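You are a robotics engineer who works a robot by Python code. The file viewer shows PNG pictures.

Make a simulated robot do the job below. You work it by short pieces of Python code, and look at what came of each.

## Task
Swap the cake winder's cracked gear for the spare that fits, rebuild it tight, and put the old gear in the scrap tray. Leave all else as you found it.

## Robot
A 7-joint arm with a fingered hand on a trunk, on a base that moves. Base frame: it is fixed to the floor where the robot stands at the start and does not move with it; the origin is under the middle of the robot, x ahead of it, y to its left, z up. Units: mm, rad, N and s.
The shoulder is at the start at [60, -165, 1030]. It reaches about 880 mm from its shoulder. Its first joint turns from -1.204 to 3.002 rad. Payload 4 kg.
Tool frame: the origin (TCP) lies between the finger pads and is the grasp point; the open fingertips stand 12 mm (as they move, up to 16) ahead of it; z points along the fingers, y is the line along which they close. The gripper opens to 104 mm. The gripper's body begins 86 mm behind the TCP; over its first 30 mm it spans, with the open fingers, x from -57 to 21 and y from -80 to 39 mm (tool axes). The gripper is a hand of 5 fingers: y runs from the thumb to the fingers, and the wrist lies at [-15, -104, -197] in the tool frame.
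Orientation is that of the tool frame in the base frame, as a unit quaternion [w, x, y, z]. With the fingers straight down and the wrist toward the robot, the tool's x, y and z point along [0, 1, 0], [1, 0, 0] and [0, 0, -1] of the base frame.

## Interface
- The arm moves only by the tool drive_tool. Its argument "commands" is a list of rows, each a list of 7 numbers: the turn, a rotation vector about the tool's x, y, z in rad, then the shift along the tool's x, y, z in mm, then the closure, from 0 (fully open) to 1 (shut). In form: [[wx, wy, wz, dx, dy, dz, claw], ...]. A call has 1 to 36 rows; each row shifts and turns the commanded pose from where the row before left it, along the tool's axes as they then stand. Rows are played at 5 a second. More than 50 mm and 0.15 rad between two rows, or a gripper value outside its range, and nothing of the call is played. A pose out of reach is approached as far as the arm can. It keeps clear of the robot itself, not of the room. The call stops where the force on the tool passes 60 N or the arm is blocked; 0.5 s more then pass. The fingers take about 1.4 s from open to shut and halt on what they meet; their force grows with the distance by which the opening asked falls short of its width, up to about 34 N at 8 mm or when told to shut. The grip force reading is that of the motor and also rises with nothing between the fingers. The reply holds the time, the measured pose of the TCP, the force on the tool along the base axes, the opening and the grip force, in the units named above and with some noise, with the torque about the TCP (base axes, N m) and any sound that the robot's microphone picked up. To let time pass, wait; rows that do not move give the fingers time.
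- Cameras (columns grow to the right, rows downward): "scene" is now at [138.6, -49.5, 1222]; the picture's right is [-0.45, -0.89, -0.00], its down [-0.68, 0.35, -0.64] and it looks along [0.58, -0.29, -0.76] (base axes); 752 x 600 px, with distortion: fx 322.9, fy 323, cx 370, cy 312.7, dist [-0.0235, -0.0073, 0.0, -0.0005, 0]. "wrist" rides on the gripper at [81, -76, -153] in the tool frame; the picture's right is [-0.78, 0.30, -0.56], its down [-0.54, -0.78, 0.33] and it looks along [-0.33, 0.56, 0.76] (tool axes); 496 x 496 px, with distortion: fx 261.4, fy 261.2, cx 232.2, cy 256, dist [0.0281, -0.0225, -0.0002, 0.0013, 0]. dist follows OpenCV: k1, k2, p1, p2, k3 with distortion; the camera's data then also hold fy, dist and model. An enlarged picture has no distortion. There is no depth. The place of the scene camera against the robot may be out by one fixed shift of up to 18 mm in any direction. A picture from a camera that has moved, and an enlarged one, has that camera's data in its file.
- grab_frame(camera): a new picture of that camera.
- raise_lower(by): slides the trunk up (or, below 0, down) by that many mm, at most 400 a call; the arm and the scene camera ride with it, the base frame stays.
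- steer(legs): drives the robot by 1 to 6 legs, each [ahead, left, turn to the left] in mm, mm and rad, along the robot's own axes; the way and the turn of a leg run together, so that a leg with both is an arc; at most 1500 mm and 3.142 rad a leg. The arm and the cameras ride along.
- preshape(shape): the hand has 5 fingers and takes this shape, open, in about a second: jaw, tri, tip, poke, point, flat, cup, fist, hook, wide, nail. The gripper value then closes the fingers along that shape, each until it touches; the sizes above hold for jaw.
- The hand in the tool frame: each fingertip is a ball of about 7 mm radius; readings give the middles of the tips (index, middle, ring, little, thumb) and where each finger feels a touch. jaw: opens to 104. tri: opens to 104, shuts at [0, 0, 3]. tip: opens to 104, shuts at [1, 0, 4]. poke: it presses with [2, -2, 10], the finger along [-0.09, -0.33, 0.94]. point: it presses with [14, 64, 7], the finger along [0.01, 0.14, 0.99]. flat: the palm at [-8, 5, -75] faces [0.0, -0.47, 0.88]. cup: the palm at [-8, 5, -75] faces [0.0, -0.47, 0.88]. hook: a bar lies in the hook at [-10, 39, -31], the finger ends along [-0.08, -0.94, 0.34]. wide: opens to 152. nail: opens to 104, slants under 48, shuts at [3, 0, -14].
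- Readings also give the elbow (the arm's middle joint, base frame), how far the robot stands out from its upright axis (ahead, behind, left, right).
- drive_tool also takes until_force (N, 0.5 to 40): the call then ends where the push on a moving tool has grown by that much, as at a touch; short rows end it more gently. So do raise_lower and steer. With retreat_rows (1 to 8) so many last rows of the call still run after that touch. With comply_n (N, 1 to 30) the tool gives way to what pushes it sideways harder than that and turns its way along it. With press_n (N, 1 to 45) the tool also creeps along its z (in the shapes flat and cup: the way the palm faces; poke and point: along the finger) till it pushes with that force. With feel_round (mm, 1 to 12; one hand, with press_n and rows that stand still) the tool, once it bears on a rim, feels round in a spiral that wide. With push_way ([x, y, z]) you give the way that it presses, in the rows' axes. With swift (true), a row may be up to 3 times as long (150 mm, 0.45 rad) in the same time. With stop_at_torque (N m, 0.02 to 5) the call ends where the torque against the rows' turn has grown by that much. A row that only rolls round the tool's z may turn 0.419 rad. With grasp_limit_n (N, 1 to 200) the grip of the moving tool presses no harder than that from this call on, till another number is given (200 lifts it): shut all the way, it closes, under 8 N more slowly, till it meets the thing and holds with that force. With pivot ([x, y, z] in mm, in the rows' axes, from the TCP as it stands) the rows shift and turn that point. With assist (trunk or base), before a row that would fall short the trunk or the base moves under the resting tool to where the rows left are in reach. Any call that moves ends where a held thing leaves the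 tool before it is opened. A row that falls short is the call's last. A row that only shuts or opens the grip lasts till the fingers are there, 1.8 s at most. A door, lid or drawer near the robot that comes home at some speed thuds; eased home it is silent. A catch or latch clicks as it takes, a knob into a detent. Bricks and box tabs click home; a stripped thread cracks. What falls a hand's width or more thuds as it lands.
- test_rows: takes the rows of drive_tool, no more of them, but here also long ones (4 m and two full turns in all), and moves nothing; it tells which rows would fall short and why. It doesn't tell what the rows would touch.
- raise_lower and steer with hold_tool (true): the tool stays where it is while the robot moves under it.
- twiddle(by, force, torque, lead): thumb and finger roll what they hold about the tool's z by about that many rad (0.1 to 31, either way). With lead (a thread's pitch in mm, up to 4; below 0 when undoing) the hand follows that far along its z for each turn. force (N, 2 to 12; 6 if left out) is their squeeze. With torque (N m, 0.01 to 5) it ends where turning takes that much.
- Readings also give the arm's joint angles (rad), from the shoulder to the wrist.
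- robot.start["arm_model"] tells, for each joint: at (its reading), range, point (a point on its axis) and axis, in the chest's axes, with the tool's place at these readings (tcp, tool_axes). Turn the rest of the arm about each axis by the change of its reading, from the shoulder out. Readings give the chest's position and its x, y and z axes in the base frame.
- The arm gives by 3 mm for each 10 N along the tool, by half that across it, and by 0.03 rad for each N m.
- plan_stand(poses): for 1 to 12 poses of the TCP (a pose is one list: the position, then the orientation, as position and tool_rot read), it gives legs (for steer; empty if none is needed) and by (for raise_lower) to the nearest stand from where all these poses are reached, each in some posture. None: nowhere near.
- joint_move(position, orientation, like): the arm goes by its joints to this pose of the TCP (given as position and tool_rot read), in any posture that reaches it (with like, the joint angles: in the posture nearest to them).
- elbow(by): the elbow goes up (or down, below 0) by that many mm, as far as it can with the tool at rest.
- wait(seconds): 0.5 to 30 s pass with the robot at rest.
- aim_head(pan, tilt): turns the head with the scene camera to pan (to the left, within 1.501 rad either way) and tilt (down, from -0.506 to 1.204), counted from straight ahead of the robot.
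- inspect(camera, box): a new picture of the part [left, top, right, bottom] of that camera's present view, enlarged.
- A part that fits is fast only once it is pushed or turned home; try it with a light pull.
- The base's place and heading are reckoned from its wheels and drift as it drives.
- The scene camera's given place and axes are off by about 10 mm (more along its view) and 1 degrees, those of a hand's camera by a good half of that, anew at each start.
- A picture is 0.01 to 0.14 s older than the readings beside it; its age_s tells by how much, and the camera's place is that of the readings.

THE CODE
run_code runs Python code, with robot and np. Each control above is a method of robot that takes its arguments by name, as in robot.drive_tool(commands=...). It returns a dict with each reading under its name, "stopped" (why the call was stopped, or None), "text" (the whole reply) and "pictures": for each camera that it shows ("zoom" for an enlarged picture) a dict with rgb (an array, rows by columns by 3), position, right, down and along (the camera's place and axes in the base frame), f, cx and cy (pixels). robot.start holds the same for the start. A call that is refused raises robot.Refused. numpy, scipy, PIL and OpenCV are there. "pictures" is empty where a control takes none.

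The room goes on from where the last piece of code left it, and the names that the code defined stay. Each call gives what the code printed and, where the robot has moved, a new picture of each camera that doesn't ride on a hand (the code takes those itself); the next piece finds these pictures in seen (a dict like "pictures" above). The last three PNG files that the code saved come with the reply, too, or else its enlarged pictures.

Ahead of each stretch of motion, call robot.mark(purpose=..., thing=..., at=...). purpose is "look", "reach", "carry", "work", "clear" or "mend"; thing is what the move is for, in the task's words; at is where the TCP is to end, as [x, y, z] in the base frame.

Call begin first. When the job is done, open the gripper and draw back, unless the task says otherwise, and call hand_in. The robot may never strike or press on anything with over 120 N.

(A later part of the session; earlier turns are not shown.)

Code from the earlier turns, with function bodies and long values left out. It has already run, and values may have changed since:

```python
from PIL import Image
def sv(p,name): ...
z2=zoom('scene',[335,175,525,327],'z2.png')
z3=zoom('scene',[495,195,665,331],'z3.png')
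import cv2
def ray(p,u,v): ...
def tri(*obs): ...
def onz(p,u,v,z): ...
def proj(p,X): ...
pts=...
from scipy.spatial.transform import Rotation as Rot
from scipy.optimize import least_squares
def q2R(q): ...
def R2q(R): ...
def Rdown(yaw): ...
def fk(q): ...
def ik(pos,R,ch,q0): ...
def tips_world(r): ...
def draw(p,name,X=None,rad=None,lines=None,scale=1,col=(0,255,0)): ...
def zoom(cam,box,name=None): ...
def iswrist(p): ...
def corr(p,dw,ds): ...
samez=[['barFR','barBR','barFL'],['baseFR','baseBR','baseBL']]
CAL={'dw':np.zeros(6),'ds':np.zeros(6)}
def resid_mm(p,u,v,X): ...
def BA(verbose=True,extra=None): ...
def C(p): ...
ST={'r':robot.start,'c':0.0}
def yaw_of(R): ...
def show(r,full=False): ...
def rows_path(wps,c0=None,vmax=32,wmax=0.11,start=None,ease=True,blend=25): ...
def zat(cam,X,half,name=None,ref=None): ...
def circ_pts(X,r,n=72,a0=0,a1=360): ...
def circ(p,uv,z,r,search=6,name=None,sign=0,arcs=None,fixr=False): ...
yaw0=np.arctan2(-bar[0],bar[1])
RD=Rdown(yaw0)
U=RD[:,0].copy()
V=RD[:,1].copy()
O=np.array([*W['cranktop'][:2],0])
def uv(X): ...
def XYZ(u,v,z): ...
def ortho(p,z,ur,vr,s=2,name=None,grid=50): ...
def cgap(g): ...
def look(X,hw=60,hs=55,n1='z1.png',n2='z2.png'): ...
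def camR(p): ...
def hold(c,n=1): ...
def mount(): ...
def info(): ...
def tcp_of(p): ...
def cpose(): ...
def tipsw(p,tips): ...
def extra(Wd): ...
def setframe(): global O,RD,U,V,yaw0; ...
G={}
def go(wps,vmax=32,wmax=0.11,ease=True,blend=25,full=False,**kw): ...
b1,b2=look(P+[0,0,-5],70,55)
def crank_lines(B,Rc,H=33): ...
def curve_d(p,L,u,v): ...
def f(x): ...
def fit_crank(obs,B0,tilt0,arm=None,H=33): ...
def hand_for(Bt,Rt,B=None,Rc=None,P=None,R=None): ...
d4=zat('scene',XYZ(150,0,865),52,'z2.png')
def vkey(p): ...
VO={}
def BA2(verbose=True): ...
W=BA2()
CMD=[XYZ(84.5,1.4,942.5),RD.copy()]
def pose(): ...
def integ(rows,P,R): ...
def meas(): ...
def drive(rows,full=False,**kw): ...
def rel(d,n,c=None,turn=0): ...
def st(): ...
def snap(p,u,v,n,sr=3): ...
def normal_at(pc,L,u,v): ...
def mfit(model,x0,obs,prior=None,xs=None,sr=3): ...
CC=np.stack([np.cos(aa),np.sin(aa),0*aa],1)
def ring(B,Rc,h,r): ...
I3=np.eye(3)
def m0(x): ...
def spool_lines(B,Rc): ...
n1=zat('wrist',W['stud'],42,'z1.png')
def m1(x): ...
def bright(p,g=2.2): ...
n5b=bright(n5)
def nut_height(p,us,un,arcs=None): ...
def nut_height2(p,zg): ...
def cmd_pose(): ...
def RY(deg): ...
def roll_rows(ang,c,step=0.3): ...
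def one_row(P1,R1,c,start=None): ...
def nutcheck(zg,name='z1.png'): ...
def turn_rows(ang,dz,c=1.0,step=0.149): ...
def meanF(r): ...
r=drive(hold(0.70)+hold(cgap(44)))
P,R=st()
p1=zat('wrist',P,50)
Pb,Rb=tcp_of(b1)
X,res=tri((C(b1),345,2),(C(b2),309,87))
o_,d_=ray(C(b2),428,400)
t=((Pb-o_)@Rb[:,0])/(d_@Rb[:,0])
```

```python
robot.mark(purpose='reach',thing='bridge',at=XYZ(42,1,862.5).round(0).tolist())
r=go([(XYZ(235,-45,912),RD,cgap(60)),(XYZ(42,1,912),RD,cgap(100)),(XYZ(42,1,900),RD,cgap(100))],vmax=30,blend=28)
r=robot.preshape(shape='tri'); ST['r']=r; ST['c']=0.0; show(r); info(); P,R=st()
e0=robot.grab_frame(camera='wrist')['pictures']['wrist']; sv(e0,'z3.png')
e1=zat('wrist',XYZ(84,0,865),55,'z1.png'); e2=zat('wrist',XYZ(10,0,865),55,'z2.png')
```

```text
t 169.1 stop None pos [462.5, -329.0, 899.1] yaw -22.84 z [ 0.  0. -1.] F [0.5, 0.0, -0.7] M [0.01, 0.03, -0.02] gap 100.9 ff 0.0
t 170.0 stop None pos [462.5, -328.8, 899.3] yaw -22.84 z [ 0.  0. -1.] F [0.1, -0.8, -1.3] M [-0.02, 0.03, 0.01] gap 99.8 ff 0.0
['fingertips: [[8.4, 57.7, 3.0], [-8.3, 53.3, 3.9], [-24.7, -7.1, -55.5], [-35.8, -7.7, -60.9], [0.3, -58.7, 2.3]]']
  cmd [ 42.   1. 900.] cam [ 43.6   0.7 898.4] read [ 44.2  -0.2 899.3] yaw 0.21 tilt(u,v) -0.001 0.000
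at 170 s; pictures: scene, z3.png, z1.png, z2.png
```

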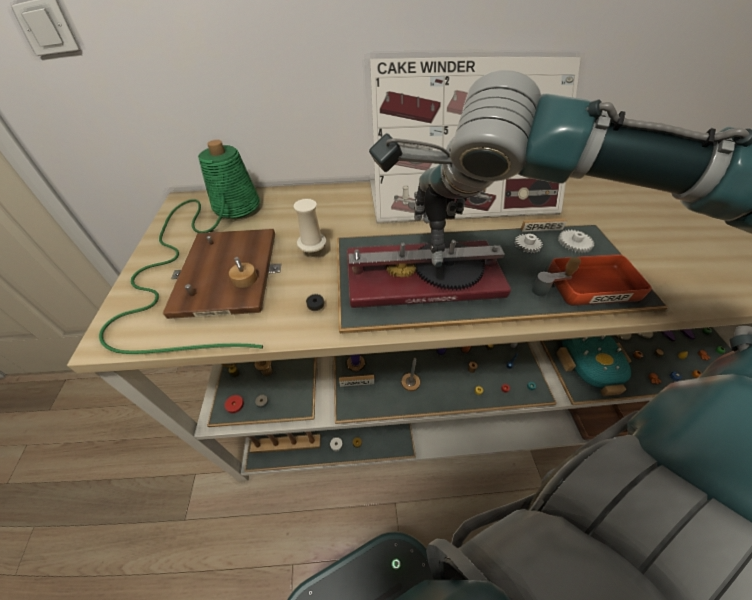

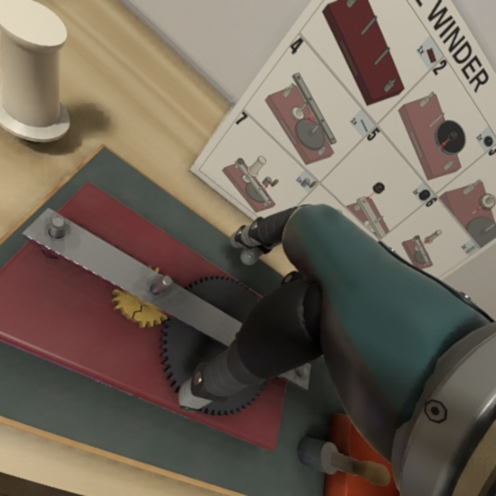

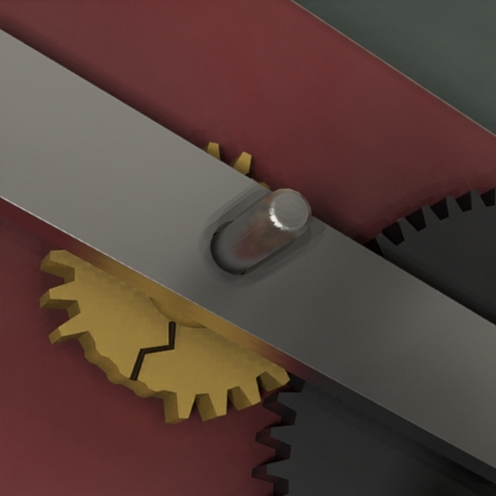

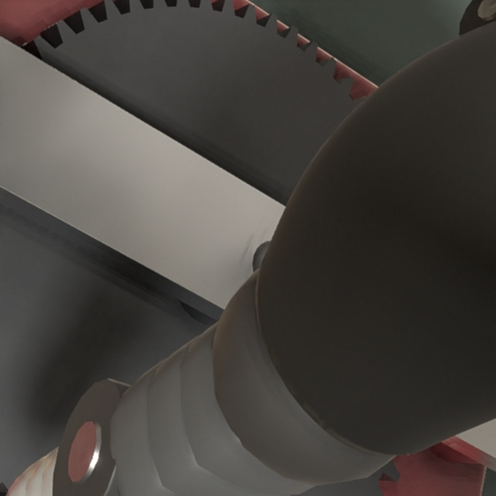

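```python
e3=zat('wrist',XYZ(160,0,868),42,'z1.png'); e4=zat('wrist',XYZ(-80,0,865),42,'z2.png'); e5=zat('wrist',W['matBL'],42,'z3.png')
s6=zat('scene',XYZ(122,0,870),52)
for p,X in [(e3,W['stud']),(e1,XYZ(84.1,0.2,886)),(e4,W['barFR']),(e4,W['barBR']),(e5,W['matBL']),(e3,W['barFL'])]: print(proj(C(p),X)[0].round(1))
```

```text
[257.1 208.7]
[294.8 216.1]
[266.3 345.8]
[287.9 199.2]
[247.4 245.8]
[ 43.1 275.3]
at 170 s; pictures: z1.png, z2.png, z3.png
```

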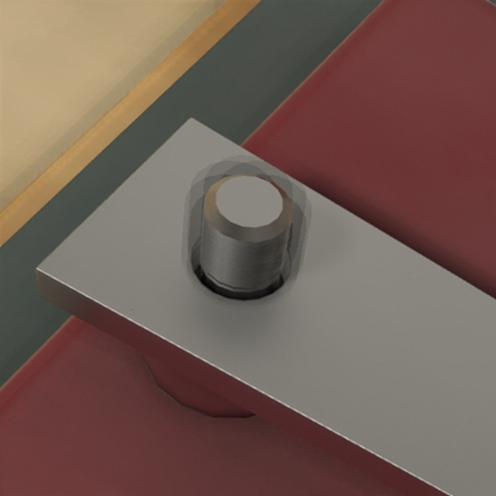

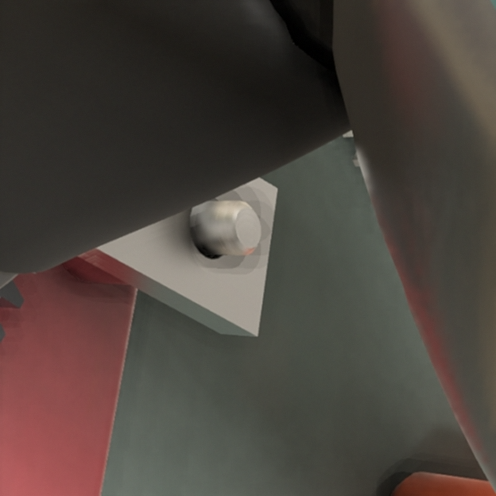

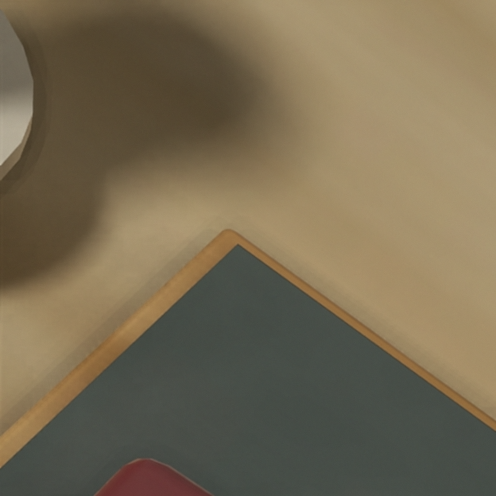

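```python
pts['stud'].append(circ(e3,(249,201),877.9,3,search=4))
u_,v_=proj(C(s6),XYZ(84.1,0.2,886))[0]; draw(C(s6),'z1.png',[XYZ(84.1,0.2,886),W['stud']],scale=1.5)
pts['sh84']=[circ(e1,(290,210),886,3,search=4),circ(s6,(u_,v_),886,3,search=4)]
pts['pin'].append(circ(e4,(246,228),869.8,3,search=4))
pts['barFR'].append((e4,258,336)); pts['barBR'].append((e4,278,188)); pts['barFL'].append((e3,37,268))
pts['barBL']=[(e3,191,118),(n1,150,153)]; samez[0].append('barBL')
pts['matBL']=[(z2,16,255),(e5,238,244),(d4,203,169)]
pts['stud'].append(circ(n5b,(257,251),877.9,3,search=4))
W=BA2(); setframe(); print(np.degrees(yaw0),O)
for k in W: print(k,uv(W[k]))
def truepose(p):
    P,R=tcp_of(p); return P+VO.get(vkey(p),0),R
print('true',uv(truepose(e3)[0]),'cmd',uv(CMD[0]))
```

```text
circle [ 508.6 -221.7  877.9] r 2.95 uv 249.2 201.1 inl 119 / 119
circle [ 479.4 -291.1  886. ] r 3.29 uv 288.5 209.0 inl 87 / 87
circle [ 478.5 -292.4  886. ] r 3.17 uv 540.8 231.5 inl 89 / 103
circle [ 417.2 -438.1  869.8] r 2.94 uv 247.9 227.5 inl 109 / 109
circle [ 508.4 -221.   877.9] r 3.01 uv 257.3 251.5 inl 120 / 120
dw [ 5.926 -0.767 -1.22 ] [-0.078  0.093 -0.31 ] 
ds [ 7.553 10.025 -6.602] [-0.152  0.145  0.621] cost 20.724299685292166
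[205.7, -314.7, 1190.2] [ 0.2 -0.2  0.2]
[406.8, -265.3, 1119.7] [0.2 0.5 0.1]
[408.1, -265.0, 1039.6] [0.  0.9 0.1]
[408.2, -264.7, 1039.5] [ 0.1  0.6 -0.3]
[424.3, -225.5, 1051.3] [-0.8 -0.7  0.5]
[442.1, -186.3, 1157.3] [ 0.3 -0.8 -0.1]
[469.3, -118.3, 1067.6] [ 0.3  0.4 -0.1]
[547.9, -326.2, 1030.3] [-0.3 -0.6 -0.3]
-22.92920852240328 [ 445.587 -369.191    0.   ]
stud [160.    0.2 877.8]
spooltop [ 84.3   0.2 970.3]
cranktop [  0.    0.  895.4]
pin [-76.    0.2 869.9]
barFR [-90.4 -11.6 861.7]
barBR [-90.7  12.3 861.6]
barFL [173.8 -11.7 861.8]
knobtop [-37.9   0.5 926.7]
spare1 [-184.3   72.2  830.2]
baseFR [-90.  -67.9 831.7]
baseBR [-91.1  66.7 831.2]
baseBL [175.2  66.2 830.8]
matBL [192.8 125.8 810.8]
crackend [ 84.6 -22.2 840.9]
sh84 [ 84.2   0.3 885.9]
barBL [173.9  12.  861.7]
true [ 42.3   0.2 898.8] cmd [ 41.6   1.  900. ]
at 170 s; pictures: z1.png
```

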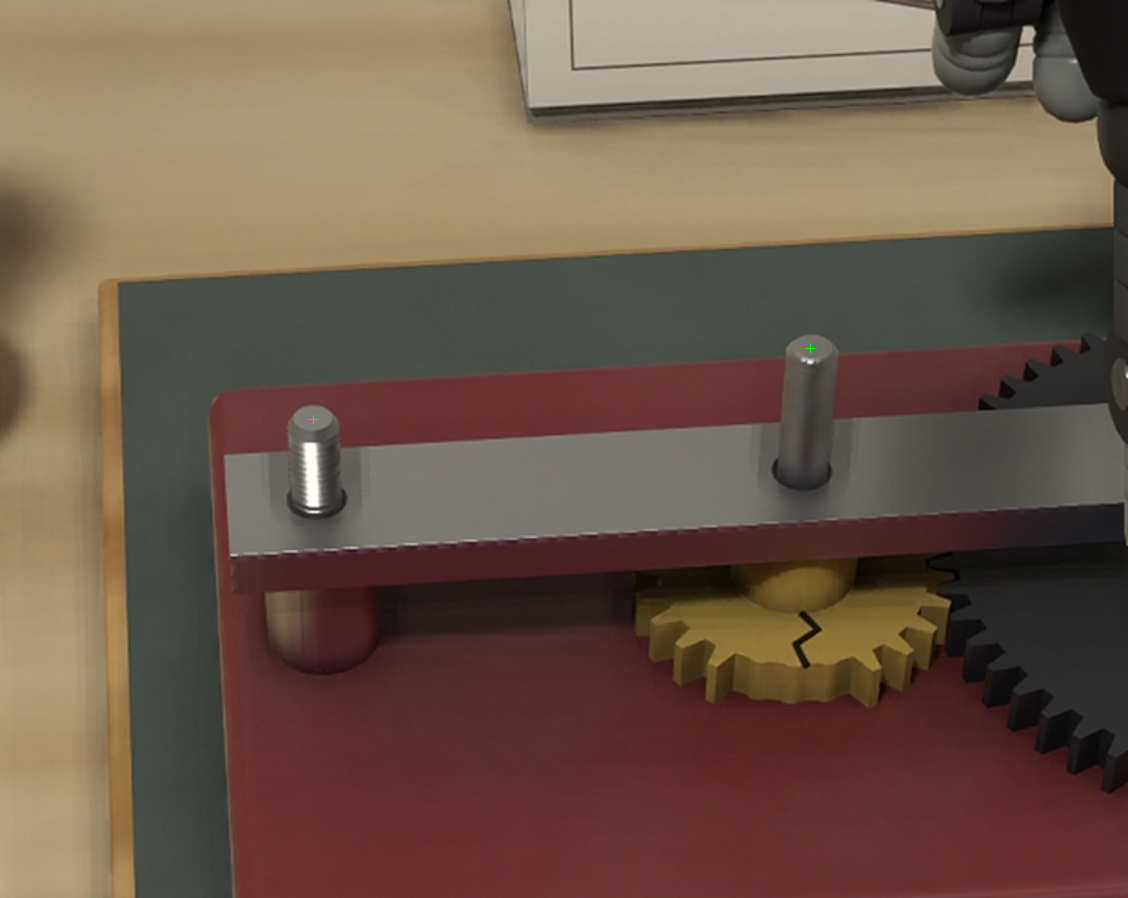

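```python
CMD[0]=truepose(e3)[0]; CMD[1]=RD.copy()
r=go([(XYZ(42,1.0,862.3),RD,cgap(44))],vmax=14); st()
r=drive(hold(1.0),grasp_limit_n=22); info(); P,R=st()
e1=zat('wrist',XYZ(60,0,862),75,'z1.png'); e2=zat('scene',XYZ(42,0,865),52,'z2.png')
```

```text
t 171.5 stop None pos [462.0, -330.1, 862.3] yaw -22.75 z [-0.003  0.001 -1.   ] F [-0.3, 0.0, 0.2] M [0.0, -0.01, 0.01] gap 50.3 ff 0.0
  cmd [ 42.    1.  862.3] cam [ 42.8   1.  863.2] read [ 42.4  -0.1 862.3] yaw 0.25 tilt(u,v) -0.003 0.002
t 173.5 stop None pos [462.0, -330.2, 862.3] yaw -22.75 z [-0.001  0.002 -1.   ] F [0.6, 0.2, -0.1] M [-0.02, -0.05, -0.02] gap 17.8 ff 22.1
['mean force: [0.19, -0.3, 0.2]', 'fingertips: [[8.4, 15.1, 4.5], [-6.9, 14.6, 3.9], [-24.7, -7.1, -60.2], [-36.2, -8.2, -66.6], [-0.6, -18.9, 3.5]]', 'touch: [[9.3, 9.9, 4.0], [-7.5, 9.5, 3.1], -, -, [0.1, -13.7, 3.6]]']
  cmd [ 42.    1.  862.3] cam [ 42.6   1.1 863.1] read [ 42.3  -0.1 862.3] yaw 0.18 tilt(u,v) -0.002 0.002
at 173 s; pictures: scene, z1.png, z2.png
```

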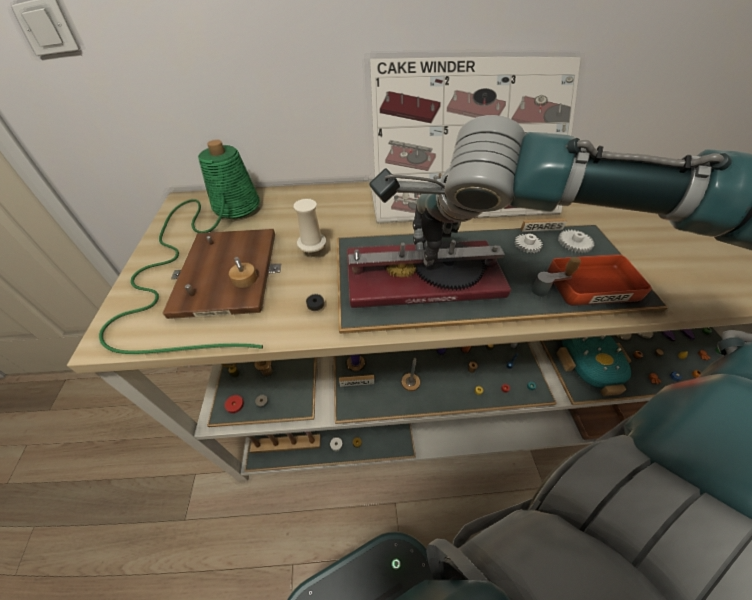

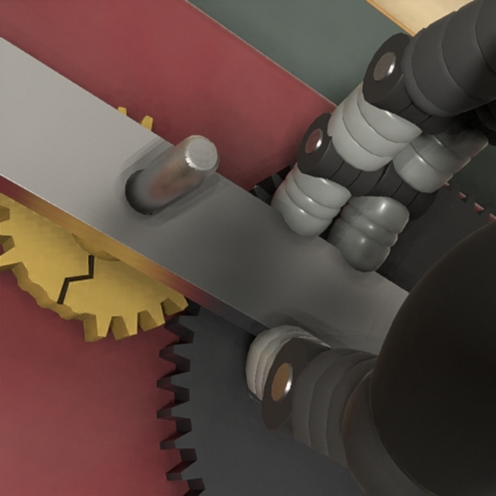

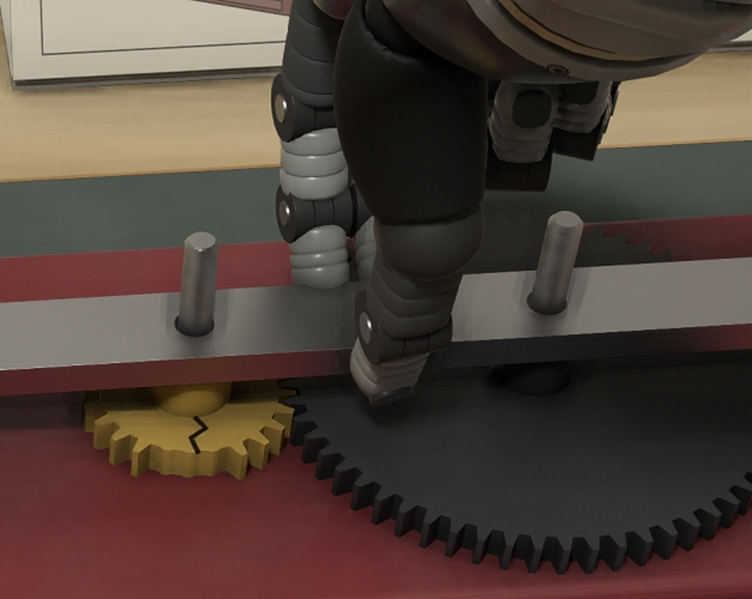

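```python
G['bridge']=pose()
robot.mark(purpose='carry',thing='bridge',at=XYZ(42,114,811).round(0).tolist())
r=drive(rel([0,0,6],2)+rel([0,0,38],8),until_force=12); info(); P,R=st()
e1=zat('wrist',XYZ(125,0,900),75,'z1.png'); e2=zat('scene',XYZ(42,0,880),95,'z2.png'); e3=zat('wrist',XYZ(-80,0,905),42,'z3.png')
```

```text
t 176.0 stop None pos [461.9, -330.1, 905.7] yaw -22.84 z [ 0.  0. -1.] F [-0.5, 0.4, -0.9] M [-0.01, 0.0, -0.03] gap 16.6 ff 21.8
['fingertips: [[7.1, 14.9, 3.6], [-6.9, 14.6, 3.9], [-24.3, -3.7, -64.9], [-37.6, -4.6, -70.1], [-0.2, -17.4, 2.8]]', 'touch: [[7.8, 10.5, 3.8], [-7.2, 10.0, 2.7], -, -, [0.1, -14.1, 3.8]]']
  cmd [ 42.    1.  906.3] cam [ 41.7   0.7 905.8] read [ 42.4  -0.2 905.7] yaw 0.19 tilt(u,v) -0.001 -0.001
at 176 s; pictures: scene, z1.png, z2.png, z3.png
```

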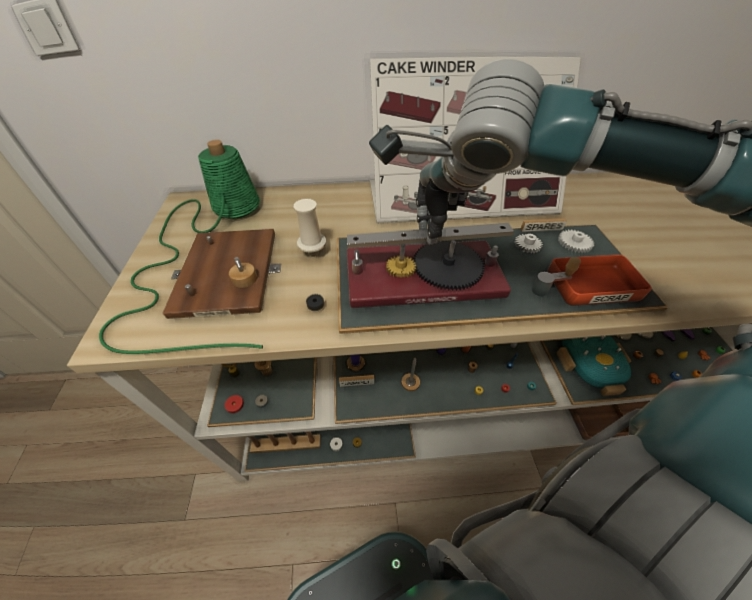

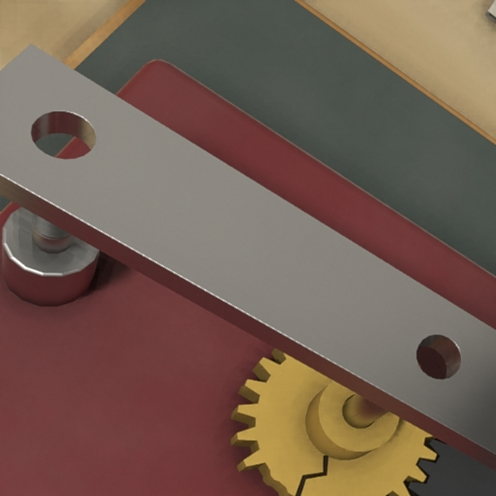

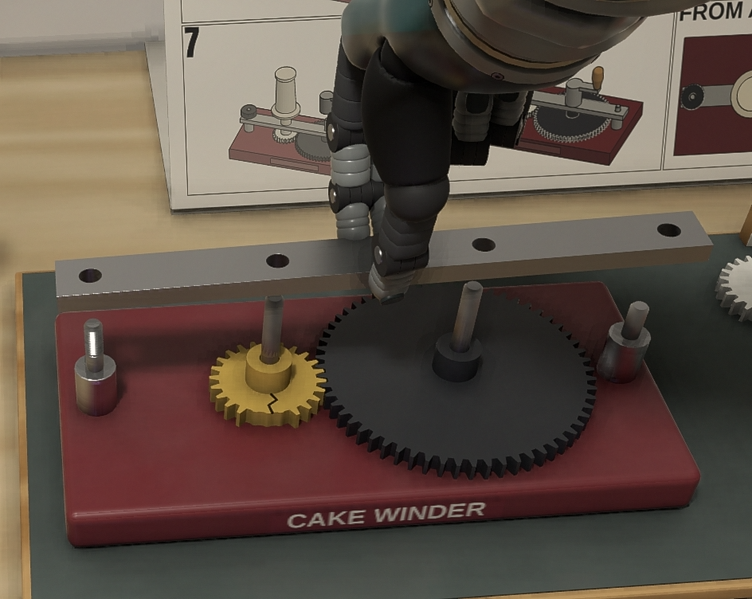

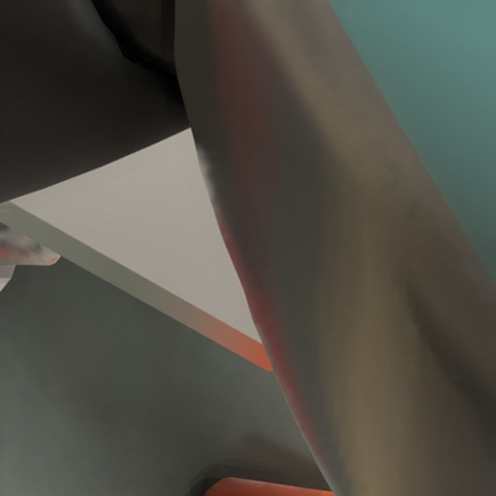

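```python
HU=[160,84,0,-76]
def bar_frame(x):
    return XYZ(x[0],x[1],x[2]), Rot.from_rotvec(x[3]*U+x[4]*V+np.array([0,0,x[5]])).as_matrix()@np.stack([U,V,[0,0,1]],1)
def bar_lines(x,hr=(5,4.5,4.5,5)):
    B,A_=bar_frame(x); T_=lambda a: B+(np.array(a,float)-[42,0,0])@A_.T
    L=[T_([[174,-12,0],[-90.3,-12,0]]),T_([[174,12,0],[-90.3,12,0]]),T_([[174,-12,0],[174,12,0]]),T_([[-90.3,-12,0],[-90.3,12,0]]),T_([[174,-12,-8],[-90.3,-12,-8]])]
    return L+[T_(r_*CC+[h,0,0]) for h,r_ in zip(HU,hr)]
def bar_pts(x,pp):
    B,A_=bar_frame(x); return B+(np.array(pp,float)-[42,0,0])@A_.T
def fit_bar(obs,x0):
    cs={id(p):C(p) for p,*_ in obs}
    def f(x):
        return np.concatenate([resid_mm(cs[id(p)],u,v,bar_pts(x,q))/s_ for p,q,u,v,s_ in obs]+[[x[3]/0.05]])
    s=least_squares(f,x0,x_scale=[1,1,1,.02,.01,.01]); x=s.x
    print('bar centre',x[:3].round(1),'roll,pitch,yaw deg',np.degrees(x[3:]).round(2),'res',s.fun.round(1))
    print('holes',[uv(bar_pts(x,[h,0,0])).tolist() for h in HU]); return x
oa=circ(e1,(63,134),905,5); ob=circ(e1,(438,356),905,4.5)
oc=[circ(e2,q,905,r_,search=3) for q,r_ in zip([(90,275),(277,260),(483,244),(668,230)],(5,4.5,4.5,5))]
obs=[(e1,[160,0,0],oa[1],oa[2],.3),(e1,[84,0,0],ob[1],ob[2],.3),(e1,[174,12,0],31,43,.3)]+[(e2,[h,0,0],o[1],o[2],.5) for h,o in zip(HU,oc)]
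xb=fit_bar(obs,[42,0,905,0,0,0])
draw(C(e1),'z1.png',lines=bar_lines(xb),scale=1.5); draw(C(e2),'z2.png',lines=bar_lines(xb),scale=1.5)
```

```text
circle [ 505.6 -222.1  905. ] r 4.52 uv 63.4 134.7 inl 120 / 120
circle [ 477.2 -291.2  905. ] r 4.59 uv 438.5 356.4 inl 120 / 120
circle [ 504.6 -219.9  905. ] r 4.55 uv 89.8 275.3 inl 116 / 120
circle [ 477.6 -291.1  905. ] r 4.59 uv 277.3 260.5 inl 118 / 120
circle [ 447.2 -371.   905. ] r 4.66 uv 483.2 244.3 inl 114 / 120
circle [ 419.3 -444.5  905. ] r 4.69 uv 668.6 229.8 inl 114 / 120
bar centre [ 42.   -0.8 905.7] roll,pitch,yaw deg [ 1.84 -2.   -0.27] res [-0.3 -0.8  0.5 -0.6 -0.5 -0.6  1.1  1.2  0.7  0.8  0.5  0.4  0.3 -0.2  0.6]
holes [[159.9, -0.3, 901.5], [83.9, -0.6, 904.2], [-0.0, -1.0, 907.1], [-76.0, -1.3, 909.8]]
at 176 s; pictures: z1.png, z2.png
```

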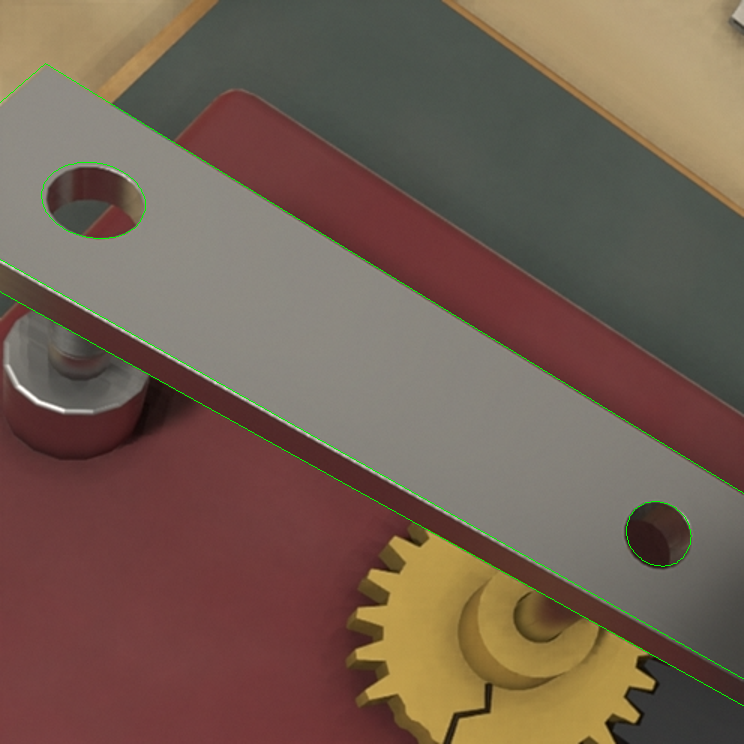

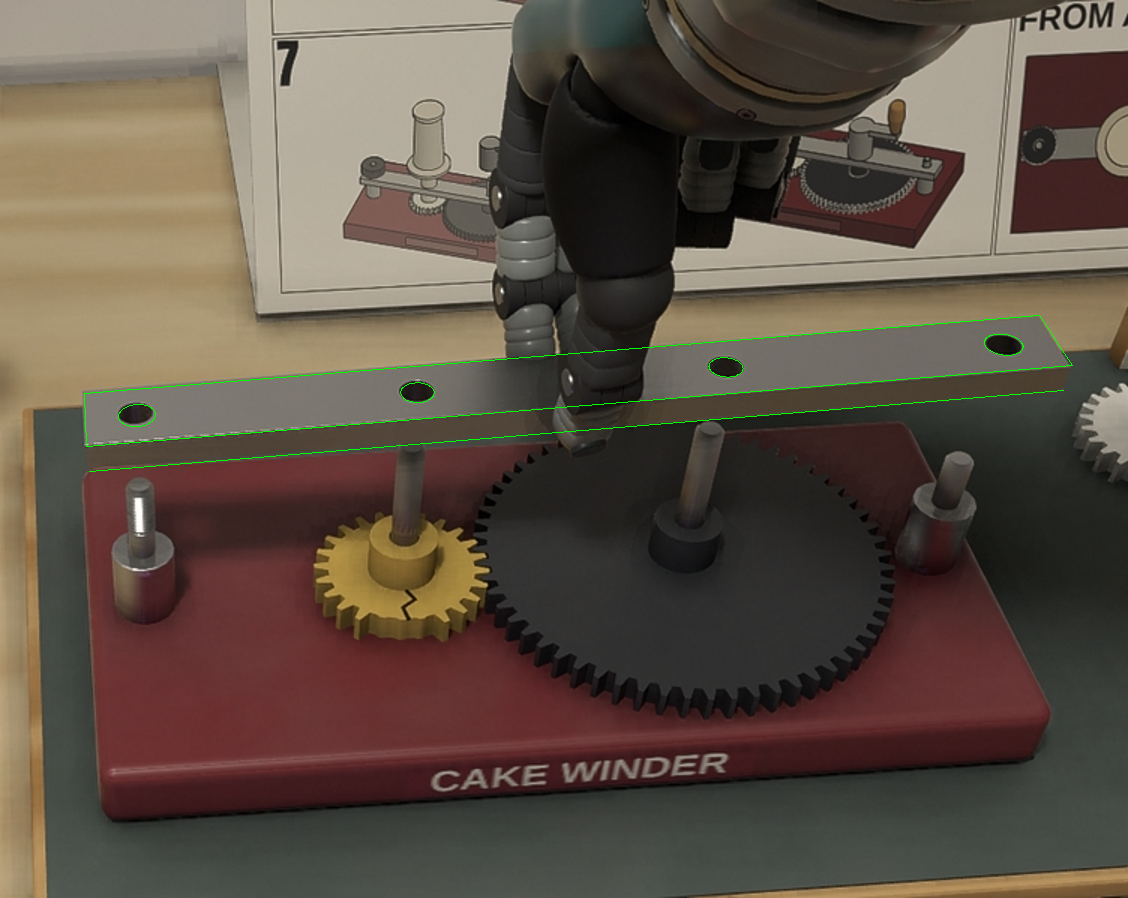

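```python
B,A_=bar_frame(xb); P,R=pose()
A0=np.stack([U,V,[0,0,1]],1)
Dn=Rot.from_rotvec(-xb[4]*V+np.array([0,0,-xb[5]])).as_matrix()
def hb(u,v,z): return XYZ(u,v,z)+Dn@(P-B), Dn@R
h1=hb(42,112,903); h2=hb(42,112,824.5)
r=go([(*h1,1.0),(*h2,1.0)],vmax=22,blend=35); st()
r=drive(rel([0,0,-13],7),until_force=2.5); P,R=st(); info()
e1=zat('wrist',XYZ(100,112,818),90,'z1.png'); e2=zat('scene',XYZ(42,90,830),95,'z2.png')
```

```text
t 178.5 stop None pos [567.3, -374.3, 825.8] yaw -22.68 z [ 0.012  0.029 -0.999] F [0.6, -0.7, -0.1] M [0.0, 0.03, 0.02] gap 16.6 ff 21.9
  cmd [ 42.  113.8 825.1] cam [ 42.4 114.8 825.4] read [ 42.7 114.1 825.8] yaw 0.27 tilt(u,v) 0.029 0.001
t 180.0 stop stopped in row 5: the force on the tool changed by as much as was asked; the commanded pose now lies on the row's line, as far along as the tool got pos [568.1, -375.0, 820.3] yaw -22.75 z [ 0.012  0.029 -1.   ] F [0.9, 0.4, 0.6] M [0.02, 0.02, -0.05] gap 16.6 ff 21.7
  cmd [ 42.  113.8 820.8] cam [ 41.4 114.8 821.2] read [ 42.4 115.1 820.3] yaw 0.19 tilt(u,v) 0.030 0.000
['fingertips: [[7.1, 14.9, 3.6], [-7.5, 15.1, 4.0], [-24.3, -3.7, -64.9], [-37.6, -4.6, -70.1], [-0.2, -17.8, 3.1]]', 'touch: [[8.3, 10.7, 4.6], [-7.8, 10.5, 3.3], -, -, [1.2, -13.8, 2.9]]', "stopped in row 5: the force on the tool changed by as much as was asked; the commanded pose now lies on the row's line, as far along as the tool got"]
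at 180 s; pictures: scene, z1.png, z2.png
```

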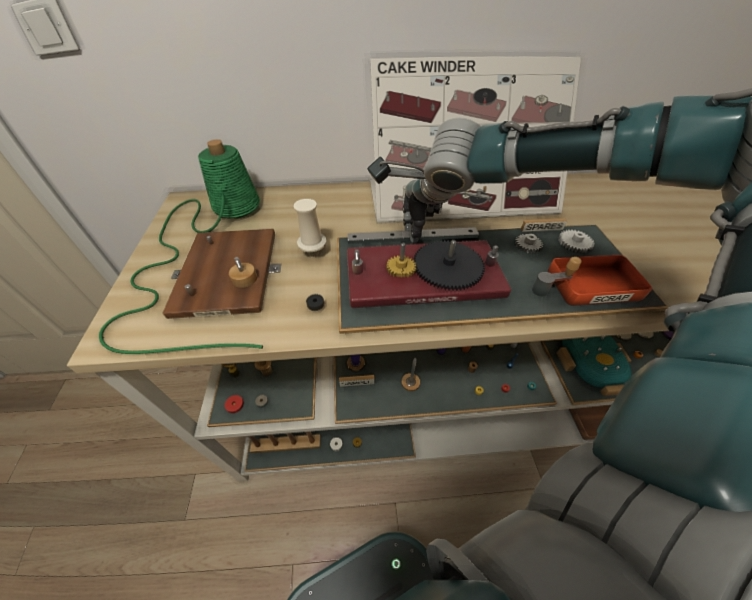

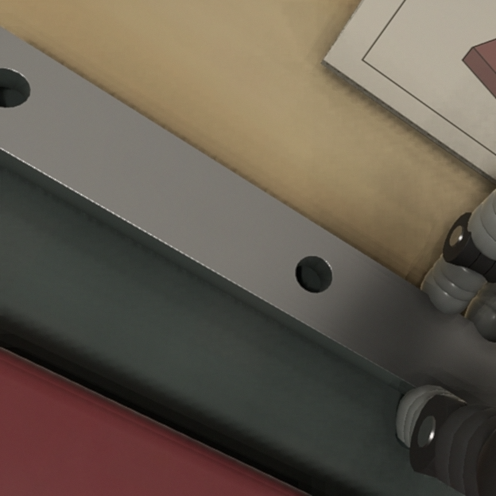

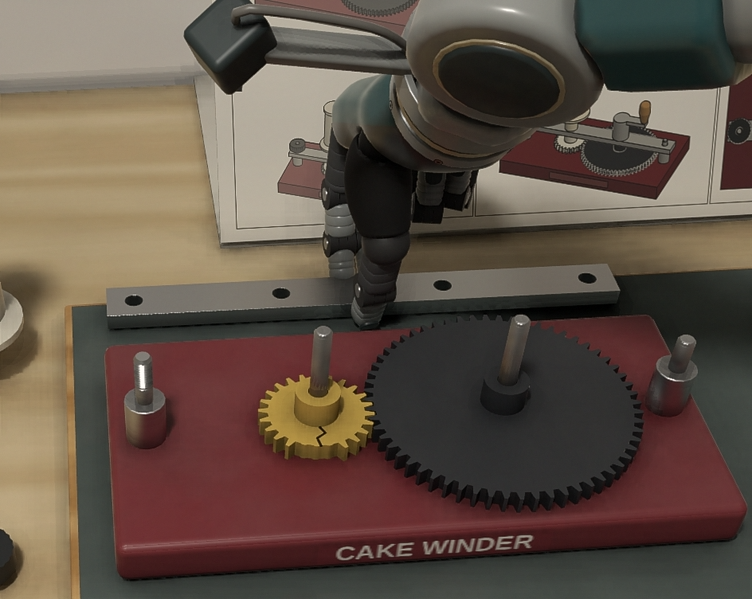

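```python
G['bridge_park']=pose()
robot.mark(purpose='clear',thing='bridge',at=XYZ(45,112,880).round(0).tolist())
r=drive(hold(0.78)+hold(cgap(32))); st()
robot.mark(purpose='reach',thing='cracked gear',at=XYZ(84.5,1.5,852).round(0).tolist())
r=go([(XYZ(42,114,915),RD,cgap(40)),(XYZ(84.5,1.5,915),RD,cgap(46)),(XYZ(84.5,1.5,900),RD,cgap(46))],vmax=26,blend=25); P,R=st(); info()
g1=zat('wrist',XYZ(84,0,855),55,'z1.png'); g2=zat('scene',XYZ(60,50,840),80,'z2.png'); g3=zat('wrist',W['stud'],42,'z3.png')
```

```text
t 181.5 stop None pos [567.9, -375.0, 820.5] yaw -22.75 z [ 0.012  0.029 -1.   ] F [0.1, 0.3, 0.7] M [0.05, 0.01, 0.02] gap 33.9 ff 0.0
  cmd [ 42.  113.8 820.8] cam [ 41.4 114.6 821.5] read [ 42.3 114.9 820.5] yaw 0.19 tilt(u,v) 0.030 0.001
t 184.2 stop None pos [479.0, -292.0, 902.4] yaw -23.00 z [ 0.001  0.003 -1.   ] F [1.1, -0.1, -0.2] M [-0.01, 0.0, 0.0] gap 45.1 ff 0.0
  cmd [ 84.5   1.5 900. ] cam [ 84.5   0.4 901.7] read [ 84.1   0.7 902.4] yaw -0.11 tilt(u,v) 0.000 0.002
['fingertips: [[9.3, 31.3, 3.6], [-8.2, 29.6, 4.1], [-24.7, -7.4, -54.6], [-37.1, -7.9, -62.1], [0.5, -31.5, 3.2]]']
at 184 s; pictures: scene, z1.png, z2.png, z3.png
```

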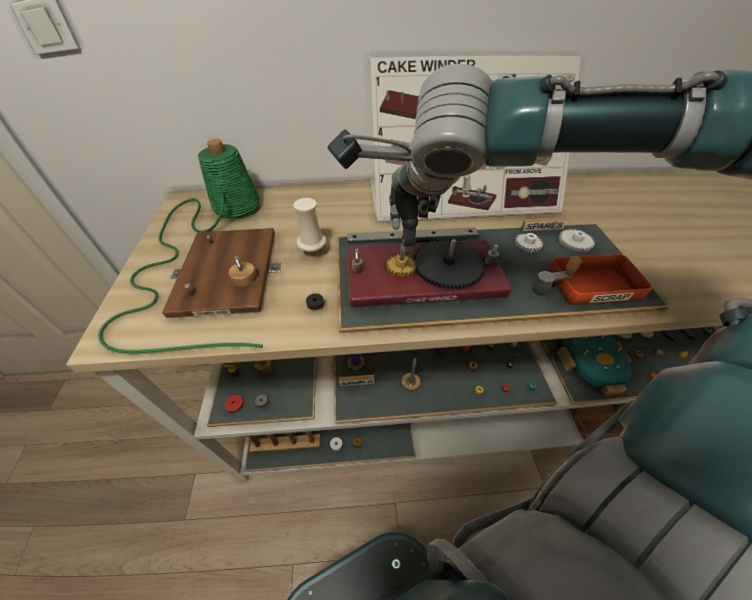

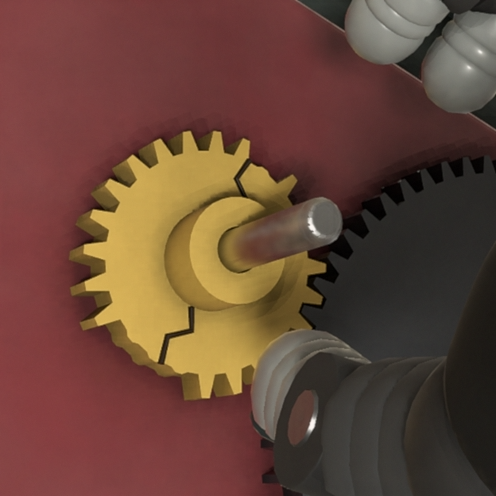

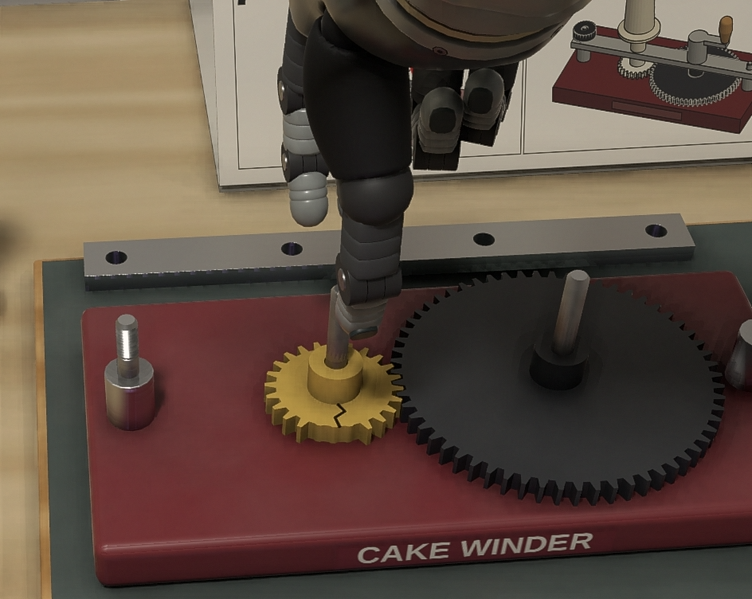

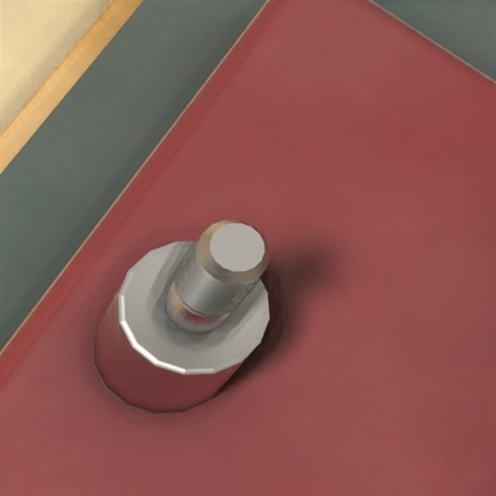

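```python
def locate(obs,verbose=True):
    """obs: (pic,u,v,X) of one wrist pose; finds the true shift of the camera"""
    cs={id(p):corr(p,CAL['dw'],CAL['ds']) for p,*_ in obs}
    def f(d):
        r=[d/1.5]
        for p,u,v,X in obs:
            q=dict(cs[id(p)]); q['position']=q['position']+d; r.append(resid_mm(q,u,v,np.array(X))/0.25)
        return np.concatenate(r)
    s=least_squares(f,np.zeros(3)); VO[vkey(obs[0][0])]=s.x
    P,R=truepose(obs[0][0])
    if verbose: print('  shift',s.x.round(1),'res',(s.fun[3:]*0.25).round(2),'true TCP',uv(P),'cmd',uv(CMD[0]))
    return P,R
def C(p):
    q=corr(p,CAL['dw'],CAL['ds'])
    if iswrist(p): q['position']=q['position']+VO.get(vkey(p),0)
    return q
def feat(name,r=3.0,p=None,guess=None,search=10,save=None):
    X=W[name]; p=p or zat('wrist',X,42,save); q=guess or proj(C(p),X)[0]
    o=circ(p,q,X[2],r,search=search); return (*o,X)
g4=zat('wrist',W['matBL'],42,'z3.png'); print(proj(C(g4),W['matBL']))
P,R=locate([feat('stud',p=g3,guess=(237,247),search=4),feat('sh84',p=g1,guess=(324,219),search=3)])
def m2(x):
    B=XYZ(x[0],x[1],0); return [ring(B,I3,x[2],x[3]),ring(B,I3,x[4],x[3]),ring(B,I3,x[2],x[5])]
obs=[(g1,0,[(240,197),(205,209),(189,245),(200,283),(235,304),(270,289),(283,265)]),
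     (g1,1,[(165,258),(172,232),(175,290),(200,309)]),
     (g1,2,[(219,250),(226,232),(228,267),(240,272)]),
     (g2,0,[(308,361),(315,349),(318,374),(337,379),(357,370),(361,357)]),
     (g2,1,[(310,390),(322,401),(337,403),(355,395)])]
xg=mfit(m2,[84.2,0.3,853,10,841,4.3],obs); print(xg)
def teeth(p,Cn,z,r0,r1,name=None,col=None):
    pc=C(p); ang=np.radians(np.arange(0,360,0.5)); rs=np.arange(r0,r1,0.1)
    X=np.array([Cn[0],Cn[1],z])+rs[:,None,None]*(np.cos(ang)[None,:,None]*U+np.sin(ang)[None,:,None]*V)
    q=proj(pc,X.reshape(-1,3)).reshape(len(rs),len(ang),2).astype(np.float32)
    im=cv2.remap(np.asarray(p['rgb']).astype(np.uint8),q[...,0],q[...,1],cv2.INTER_CUBIC)
    return im
gS=zat('scene',XYZ(-230,72,822),55)
o1=circ(gS,proj(C(gS),W['spare1'])[0],830.5,10); o1b=circ(gS,o1[1:],830.5,4.3,search=3)
S1=onz(C(gS),o1[1],o1[2],830.5); print('spare1',uv(S1))
ims=[teeth(g1,XYZ(xg[0],xg[1],0),xg[4],18,30),teeth(gS,S1,830.5-(xg[2]-xg[4]),18,30)]
Image.fromarray(np.vstack(ims)).resize((1440,480)).save('z1.png'); sv(gS,'z2.png')
```

```text
[[245.996 244.985]]
circle [ 507.7 -220.9  877.8] r 2.97 uv 237.0 246.7 inl 120 / 120
circle [ 478.2 -290.7  885.9] r 3.31 uv 324.9 218.9 inl 99 / 99
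  shift [ 0.4 -1.  -0. ] res [ 0.03  0.04 -0.01 -0.04] true TCP [ 83.7   1.2 901.6] cmd [ 84.5   1.5 900. ]
fit rms 0.58 max 2.3
[ 83.967   0.406 852.685  10.006 840.593   4.356]
circle [ 439.4 -566.6  830.5] r 10.01 uv 233.1 291.7 inl 120 / 120
circle [ 439.4 -566.6  830.5] r 4.35 uv 233.1 291.6 inl 120 / 120
spare1 [-184.2   71.2  830.5]
at 184 s; pictures: z3.png, z1.png, z2.png
```

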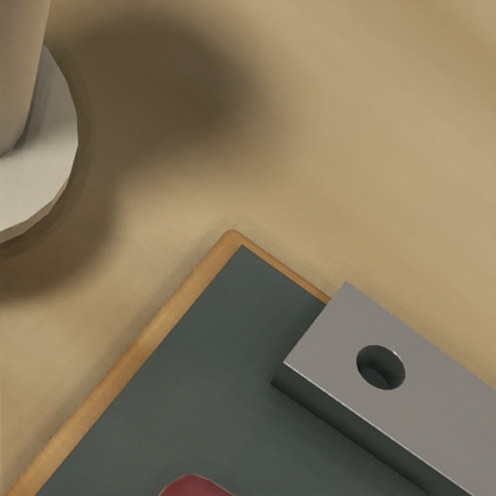

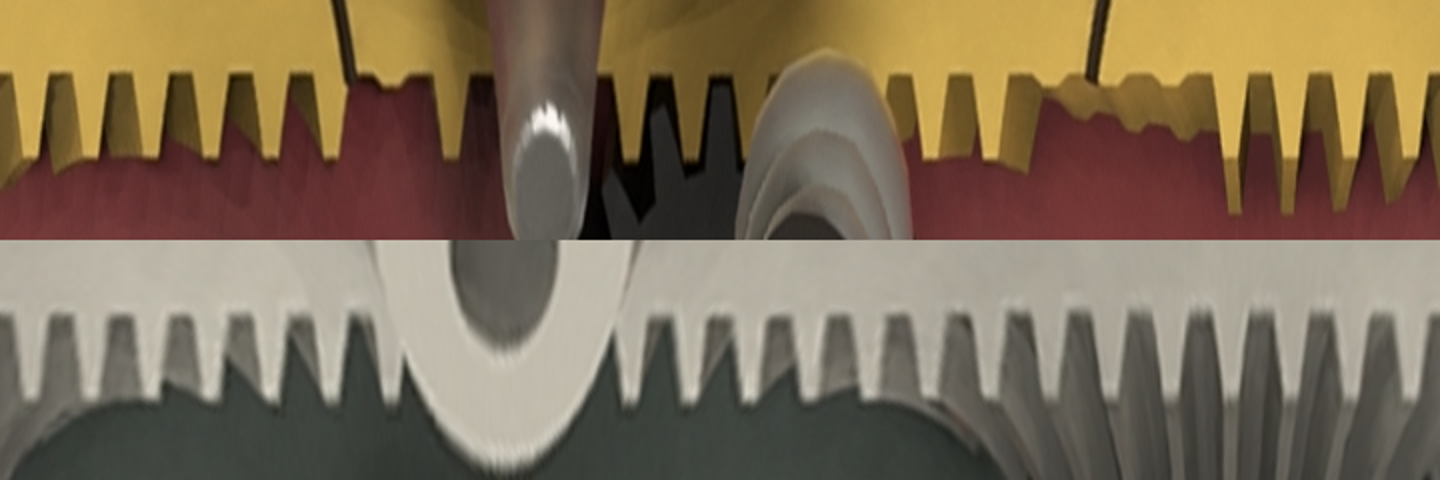

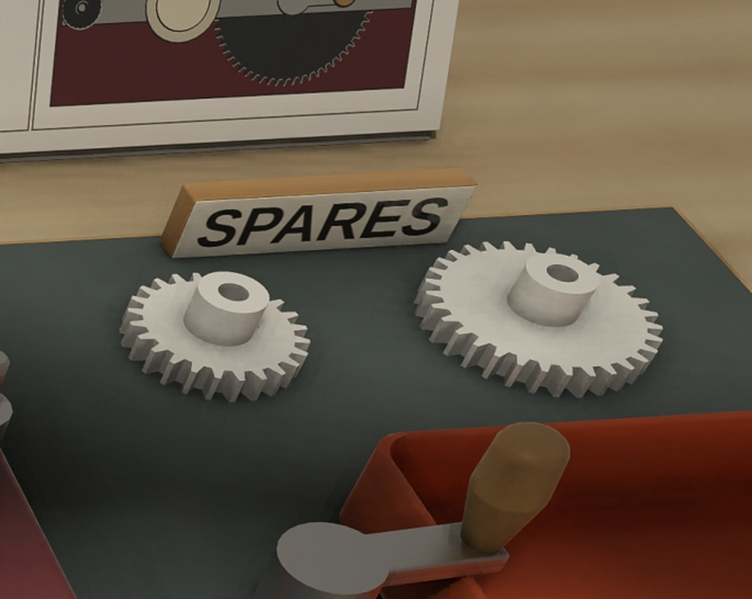

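```python
CMD[0]=P.copy()
r=go([(XYZ(84.5,1.6,852.2),RD,cgap(34))],vmax=16); st(); info()
r=drive(hold(1.0),grasp_limit_n=14); info(); P,R=st()
g5=zat('wrist',XYZ(84,0,855),55,'z1.png'); g6=zat('scene',XYZ(84,0,850),52,'z2.png')
```

```text
t 185.7 stop None pos [479.7, -290.1, 850.2] yaw -23.00 z [ 0.001  0.003 -1.   ] F [-0.2, -0.1, 0.5] M [0.02, -0.01, -0.01] gap 34.4 ff 0.0
  cmd [ 84.5   1.6 852.2] cam [ 86.1   1.6 850. ] read [ 86.1   0.6 850.2] yaw -0.03 tilt(u,v) 0.002 0.002
['fingertips: [[9.0, 23.5, 4.0], [-9.1, 23.5, 4.3], [-24.7, -7.4, -54.6], [-36.3, -7.9, -62.3], [0.6, -25.1, 3.0]]', 'touch: [-, -, -, -, [-0.2, -26.1, 10.2]]']
t 186.8 stop None pos [479.5, -290.0, 850.6] yaw -23.00 z [ 0.001  0.003 -1.   ] F [0.6, -1.7, 2.2] M [-0.01, 0.01, -0.02] gap 28.6 ff 14.2
['mean force: [0.07, -0.06, 2.01]', 'fingertips: [[9.2, 18.8, 4.0], [-9.6, 23.0, 4.2], [-25.3, -7.3, -56.3], [-36.6, -7.1, -62.5], [-0.6, -23.3, 2.1]]', 'touch: [[4.9, 20.0, 10.6], [-4.4, 21.9, 11.5], -, -, [-2.0, -25.9, 10.6]]']
  cmd [ 84.5   1.6 852.2] cam [ 86.1   1.4 850.4] read [ 86.1   0.4 850.6] yaw -0.06 tilt(u,v) 0.002 0.003
at 187 s; pictures: scene, z1.png, z2.png
```

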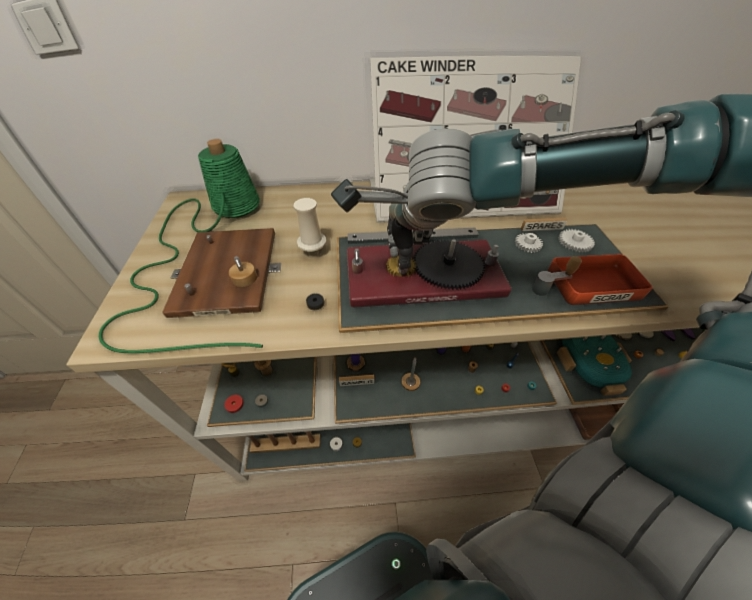

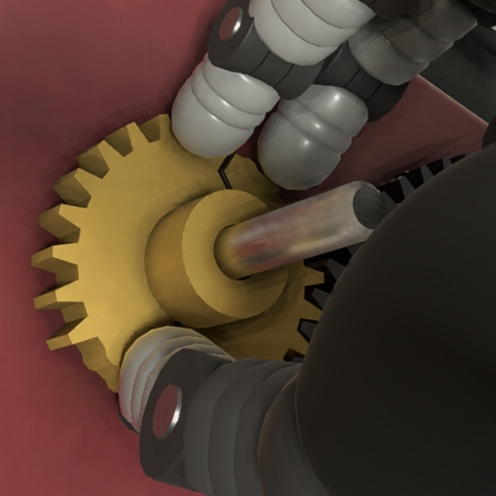

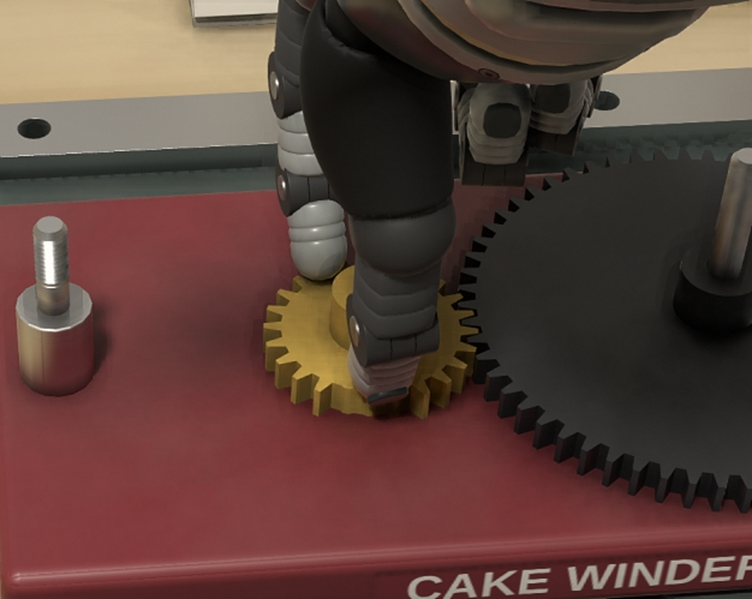

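```python
oh=circ(g5,(236,254),852.7,10,search=6)
Xh=onz(C(g5),oh[1],oh[2],852.7)
P,R=locate([feat('stud'),(*oh,XYZ(84.1,0.3,852.7))])
d=XYZ(84.5,1.6,853.0)-P; print(uv(P),d)
r=drive(rel(d,1,c=cgap(28))+hold(1.0),grasp_limit_n=14); info(); P,R=st()
g5=zat('wrist',XYZ(84,0,855),55,'z1.png'); g6=zat('scene',XYZ(84,0,850),52,'z2.png')
```

```text
circle [ 478.  -291.   852.7] r 9.98 uv 236.7 251.9 inl 104 / 104
circle [ 507.6 -221.1  877.8] r 2.97 uv 235.8 253.0 inl 120 / 120
  shift [ 0.5 -0.8  0.1] res [-0.01  0.06  0.03 -0.07] true TCP [ 85.6   2.2 850.5] cmd [ 84.5   1.6 852.2]
[ 85.6   2.2 850.5] [-1.006 -0.732  2.533]
t 187.9 stop None pos [478.9, -290.2, 852.9] yaw -23.00 z [ 0.001  0.003 -1.   ] F [0.0, -0.3, 0.4] M [0.0, 0.01, -0.03] gap 27.7 ff 9.6
['fingertips: [[9.3, 19.8, 3.9], [-9.4, 24.3, 4.5], [-24.6, -6.3, -61.7], [-35.8, -7.1, -68.6], [-0.6, -23.3, 2.1]]', 'touch: [[5.5, 21.3, 12.1], [-4.0, 22.6, 11.9], -, -, [-2.1, -25.2, 13.2]]']
  cmd [ 83.4   1.  854.7] cam [ 85.2  -0.  852.4] read [ 85.7  -0.1 852.9] yaw -0.14 tilt(u,v) 0.002 0.001
at 188 s; pictures: scene, z1.png, z2.png
```

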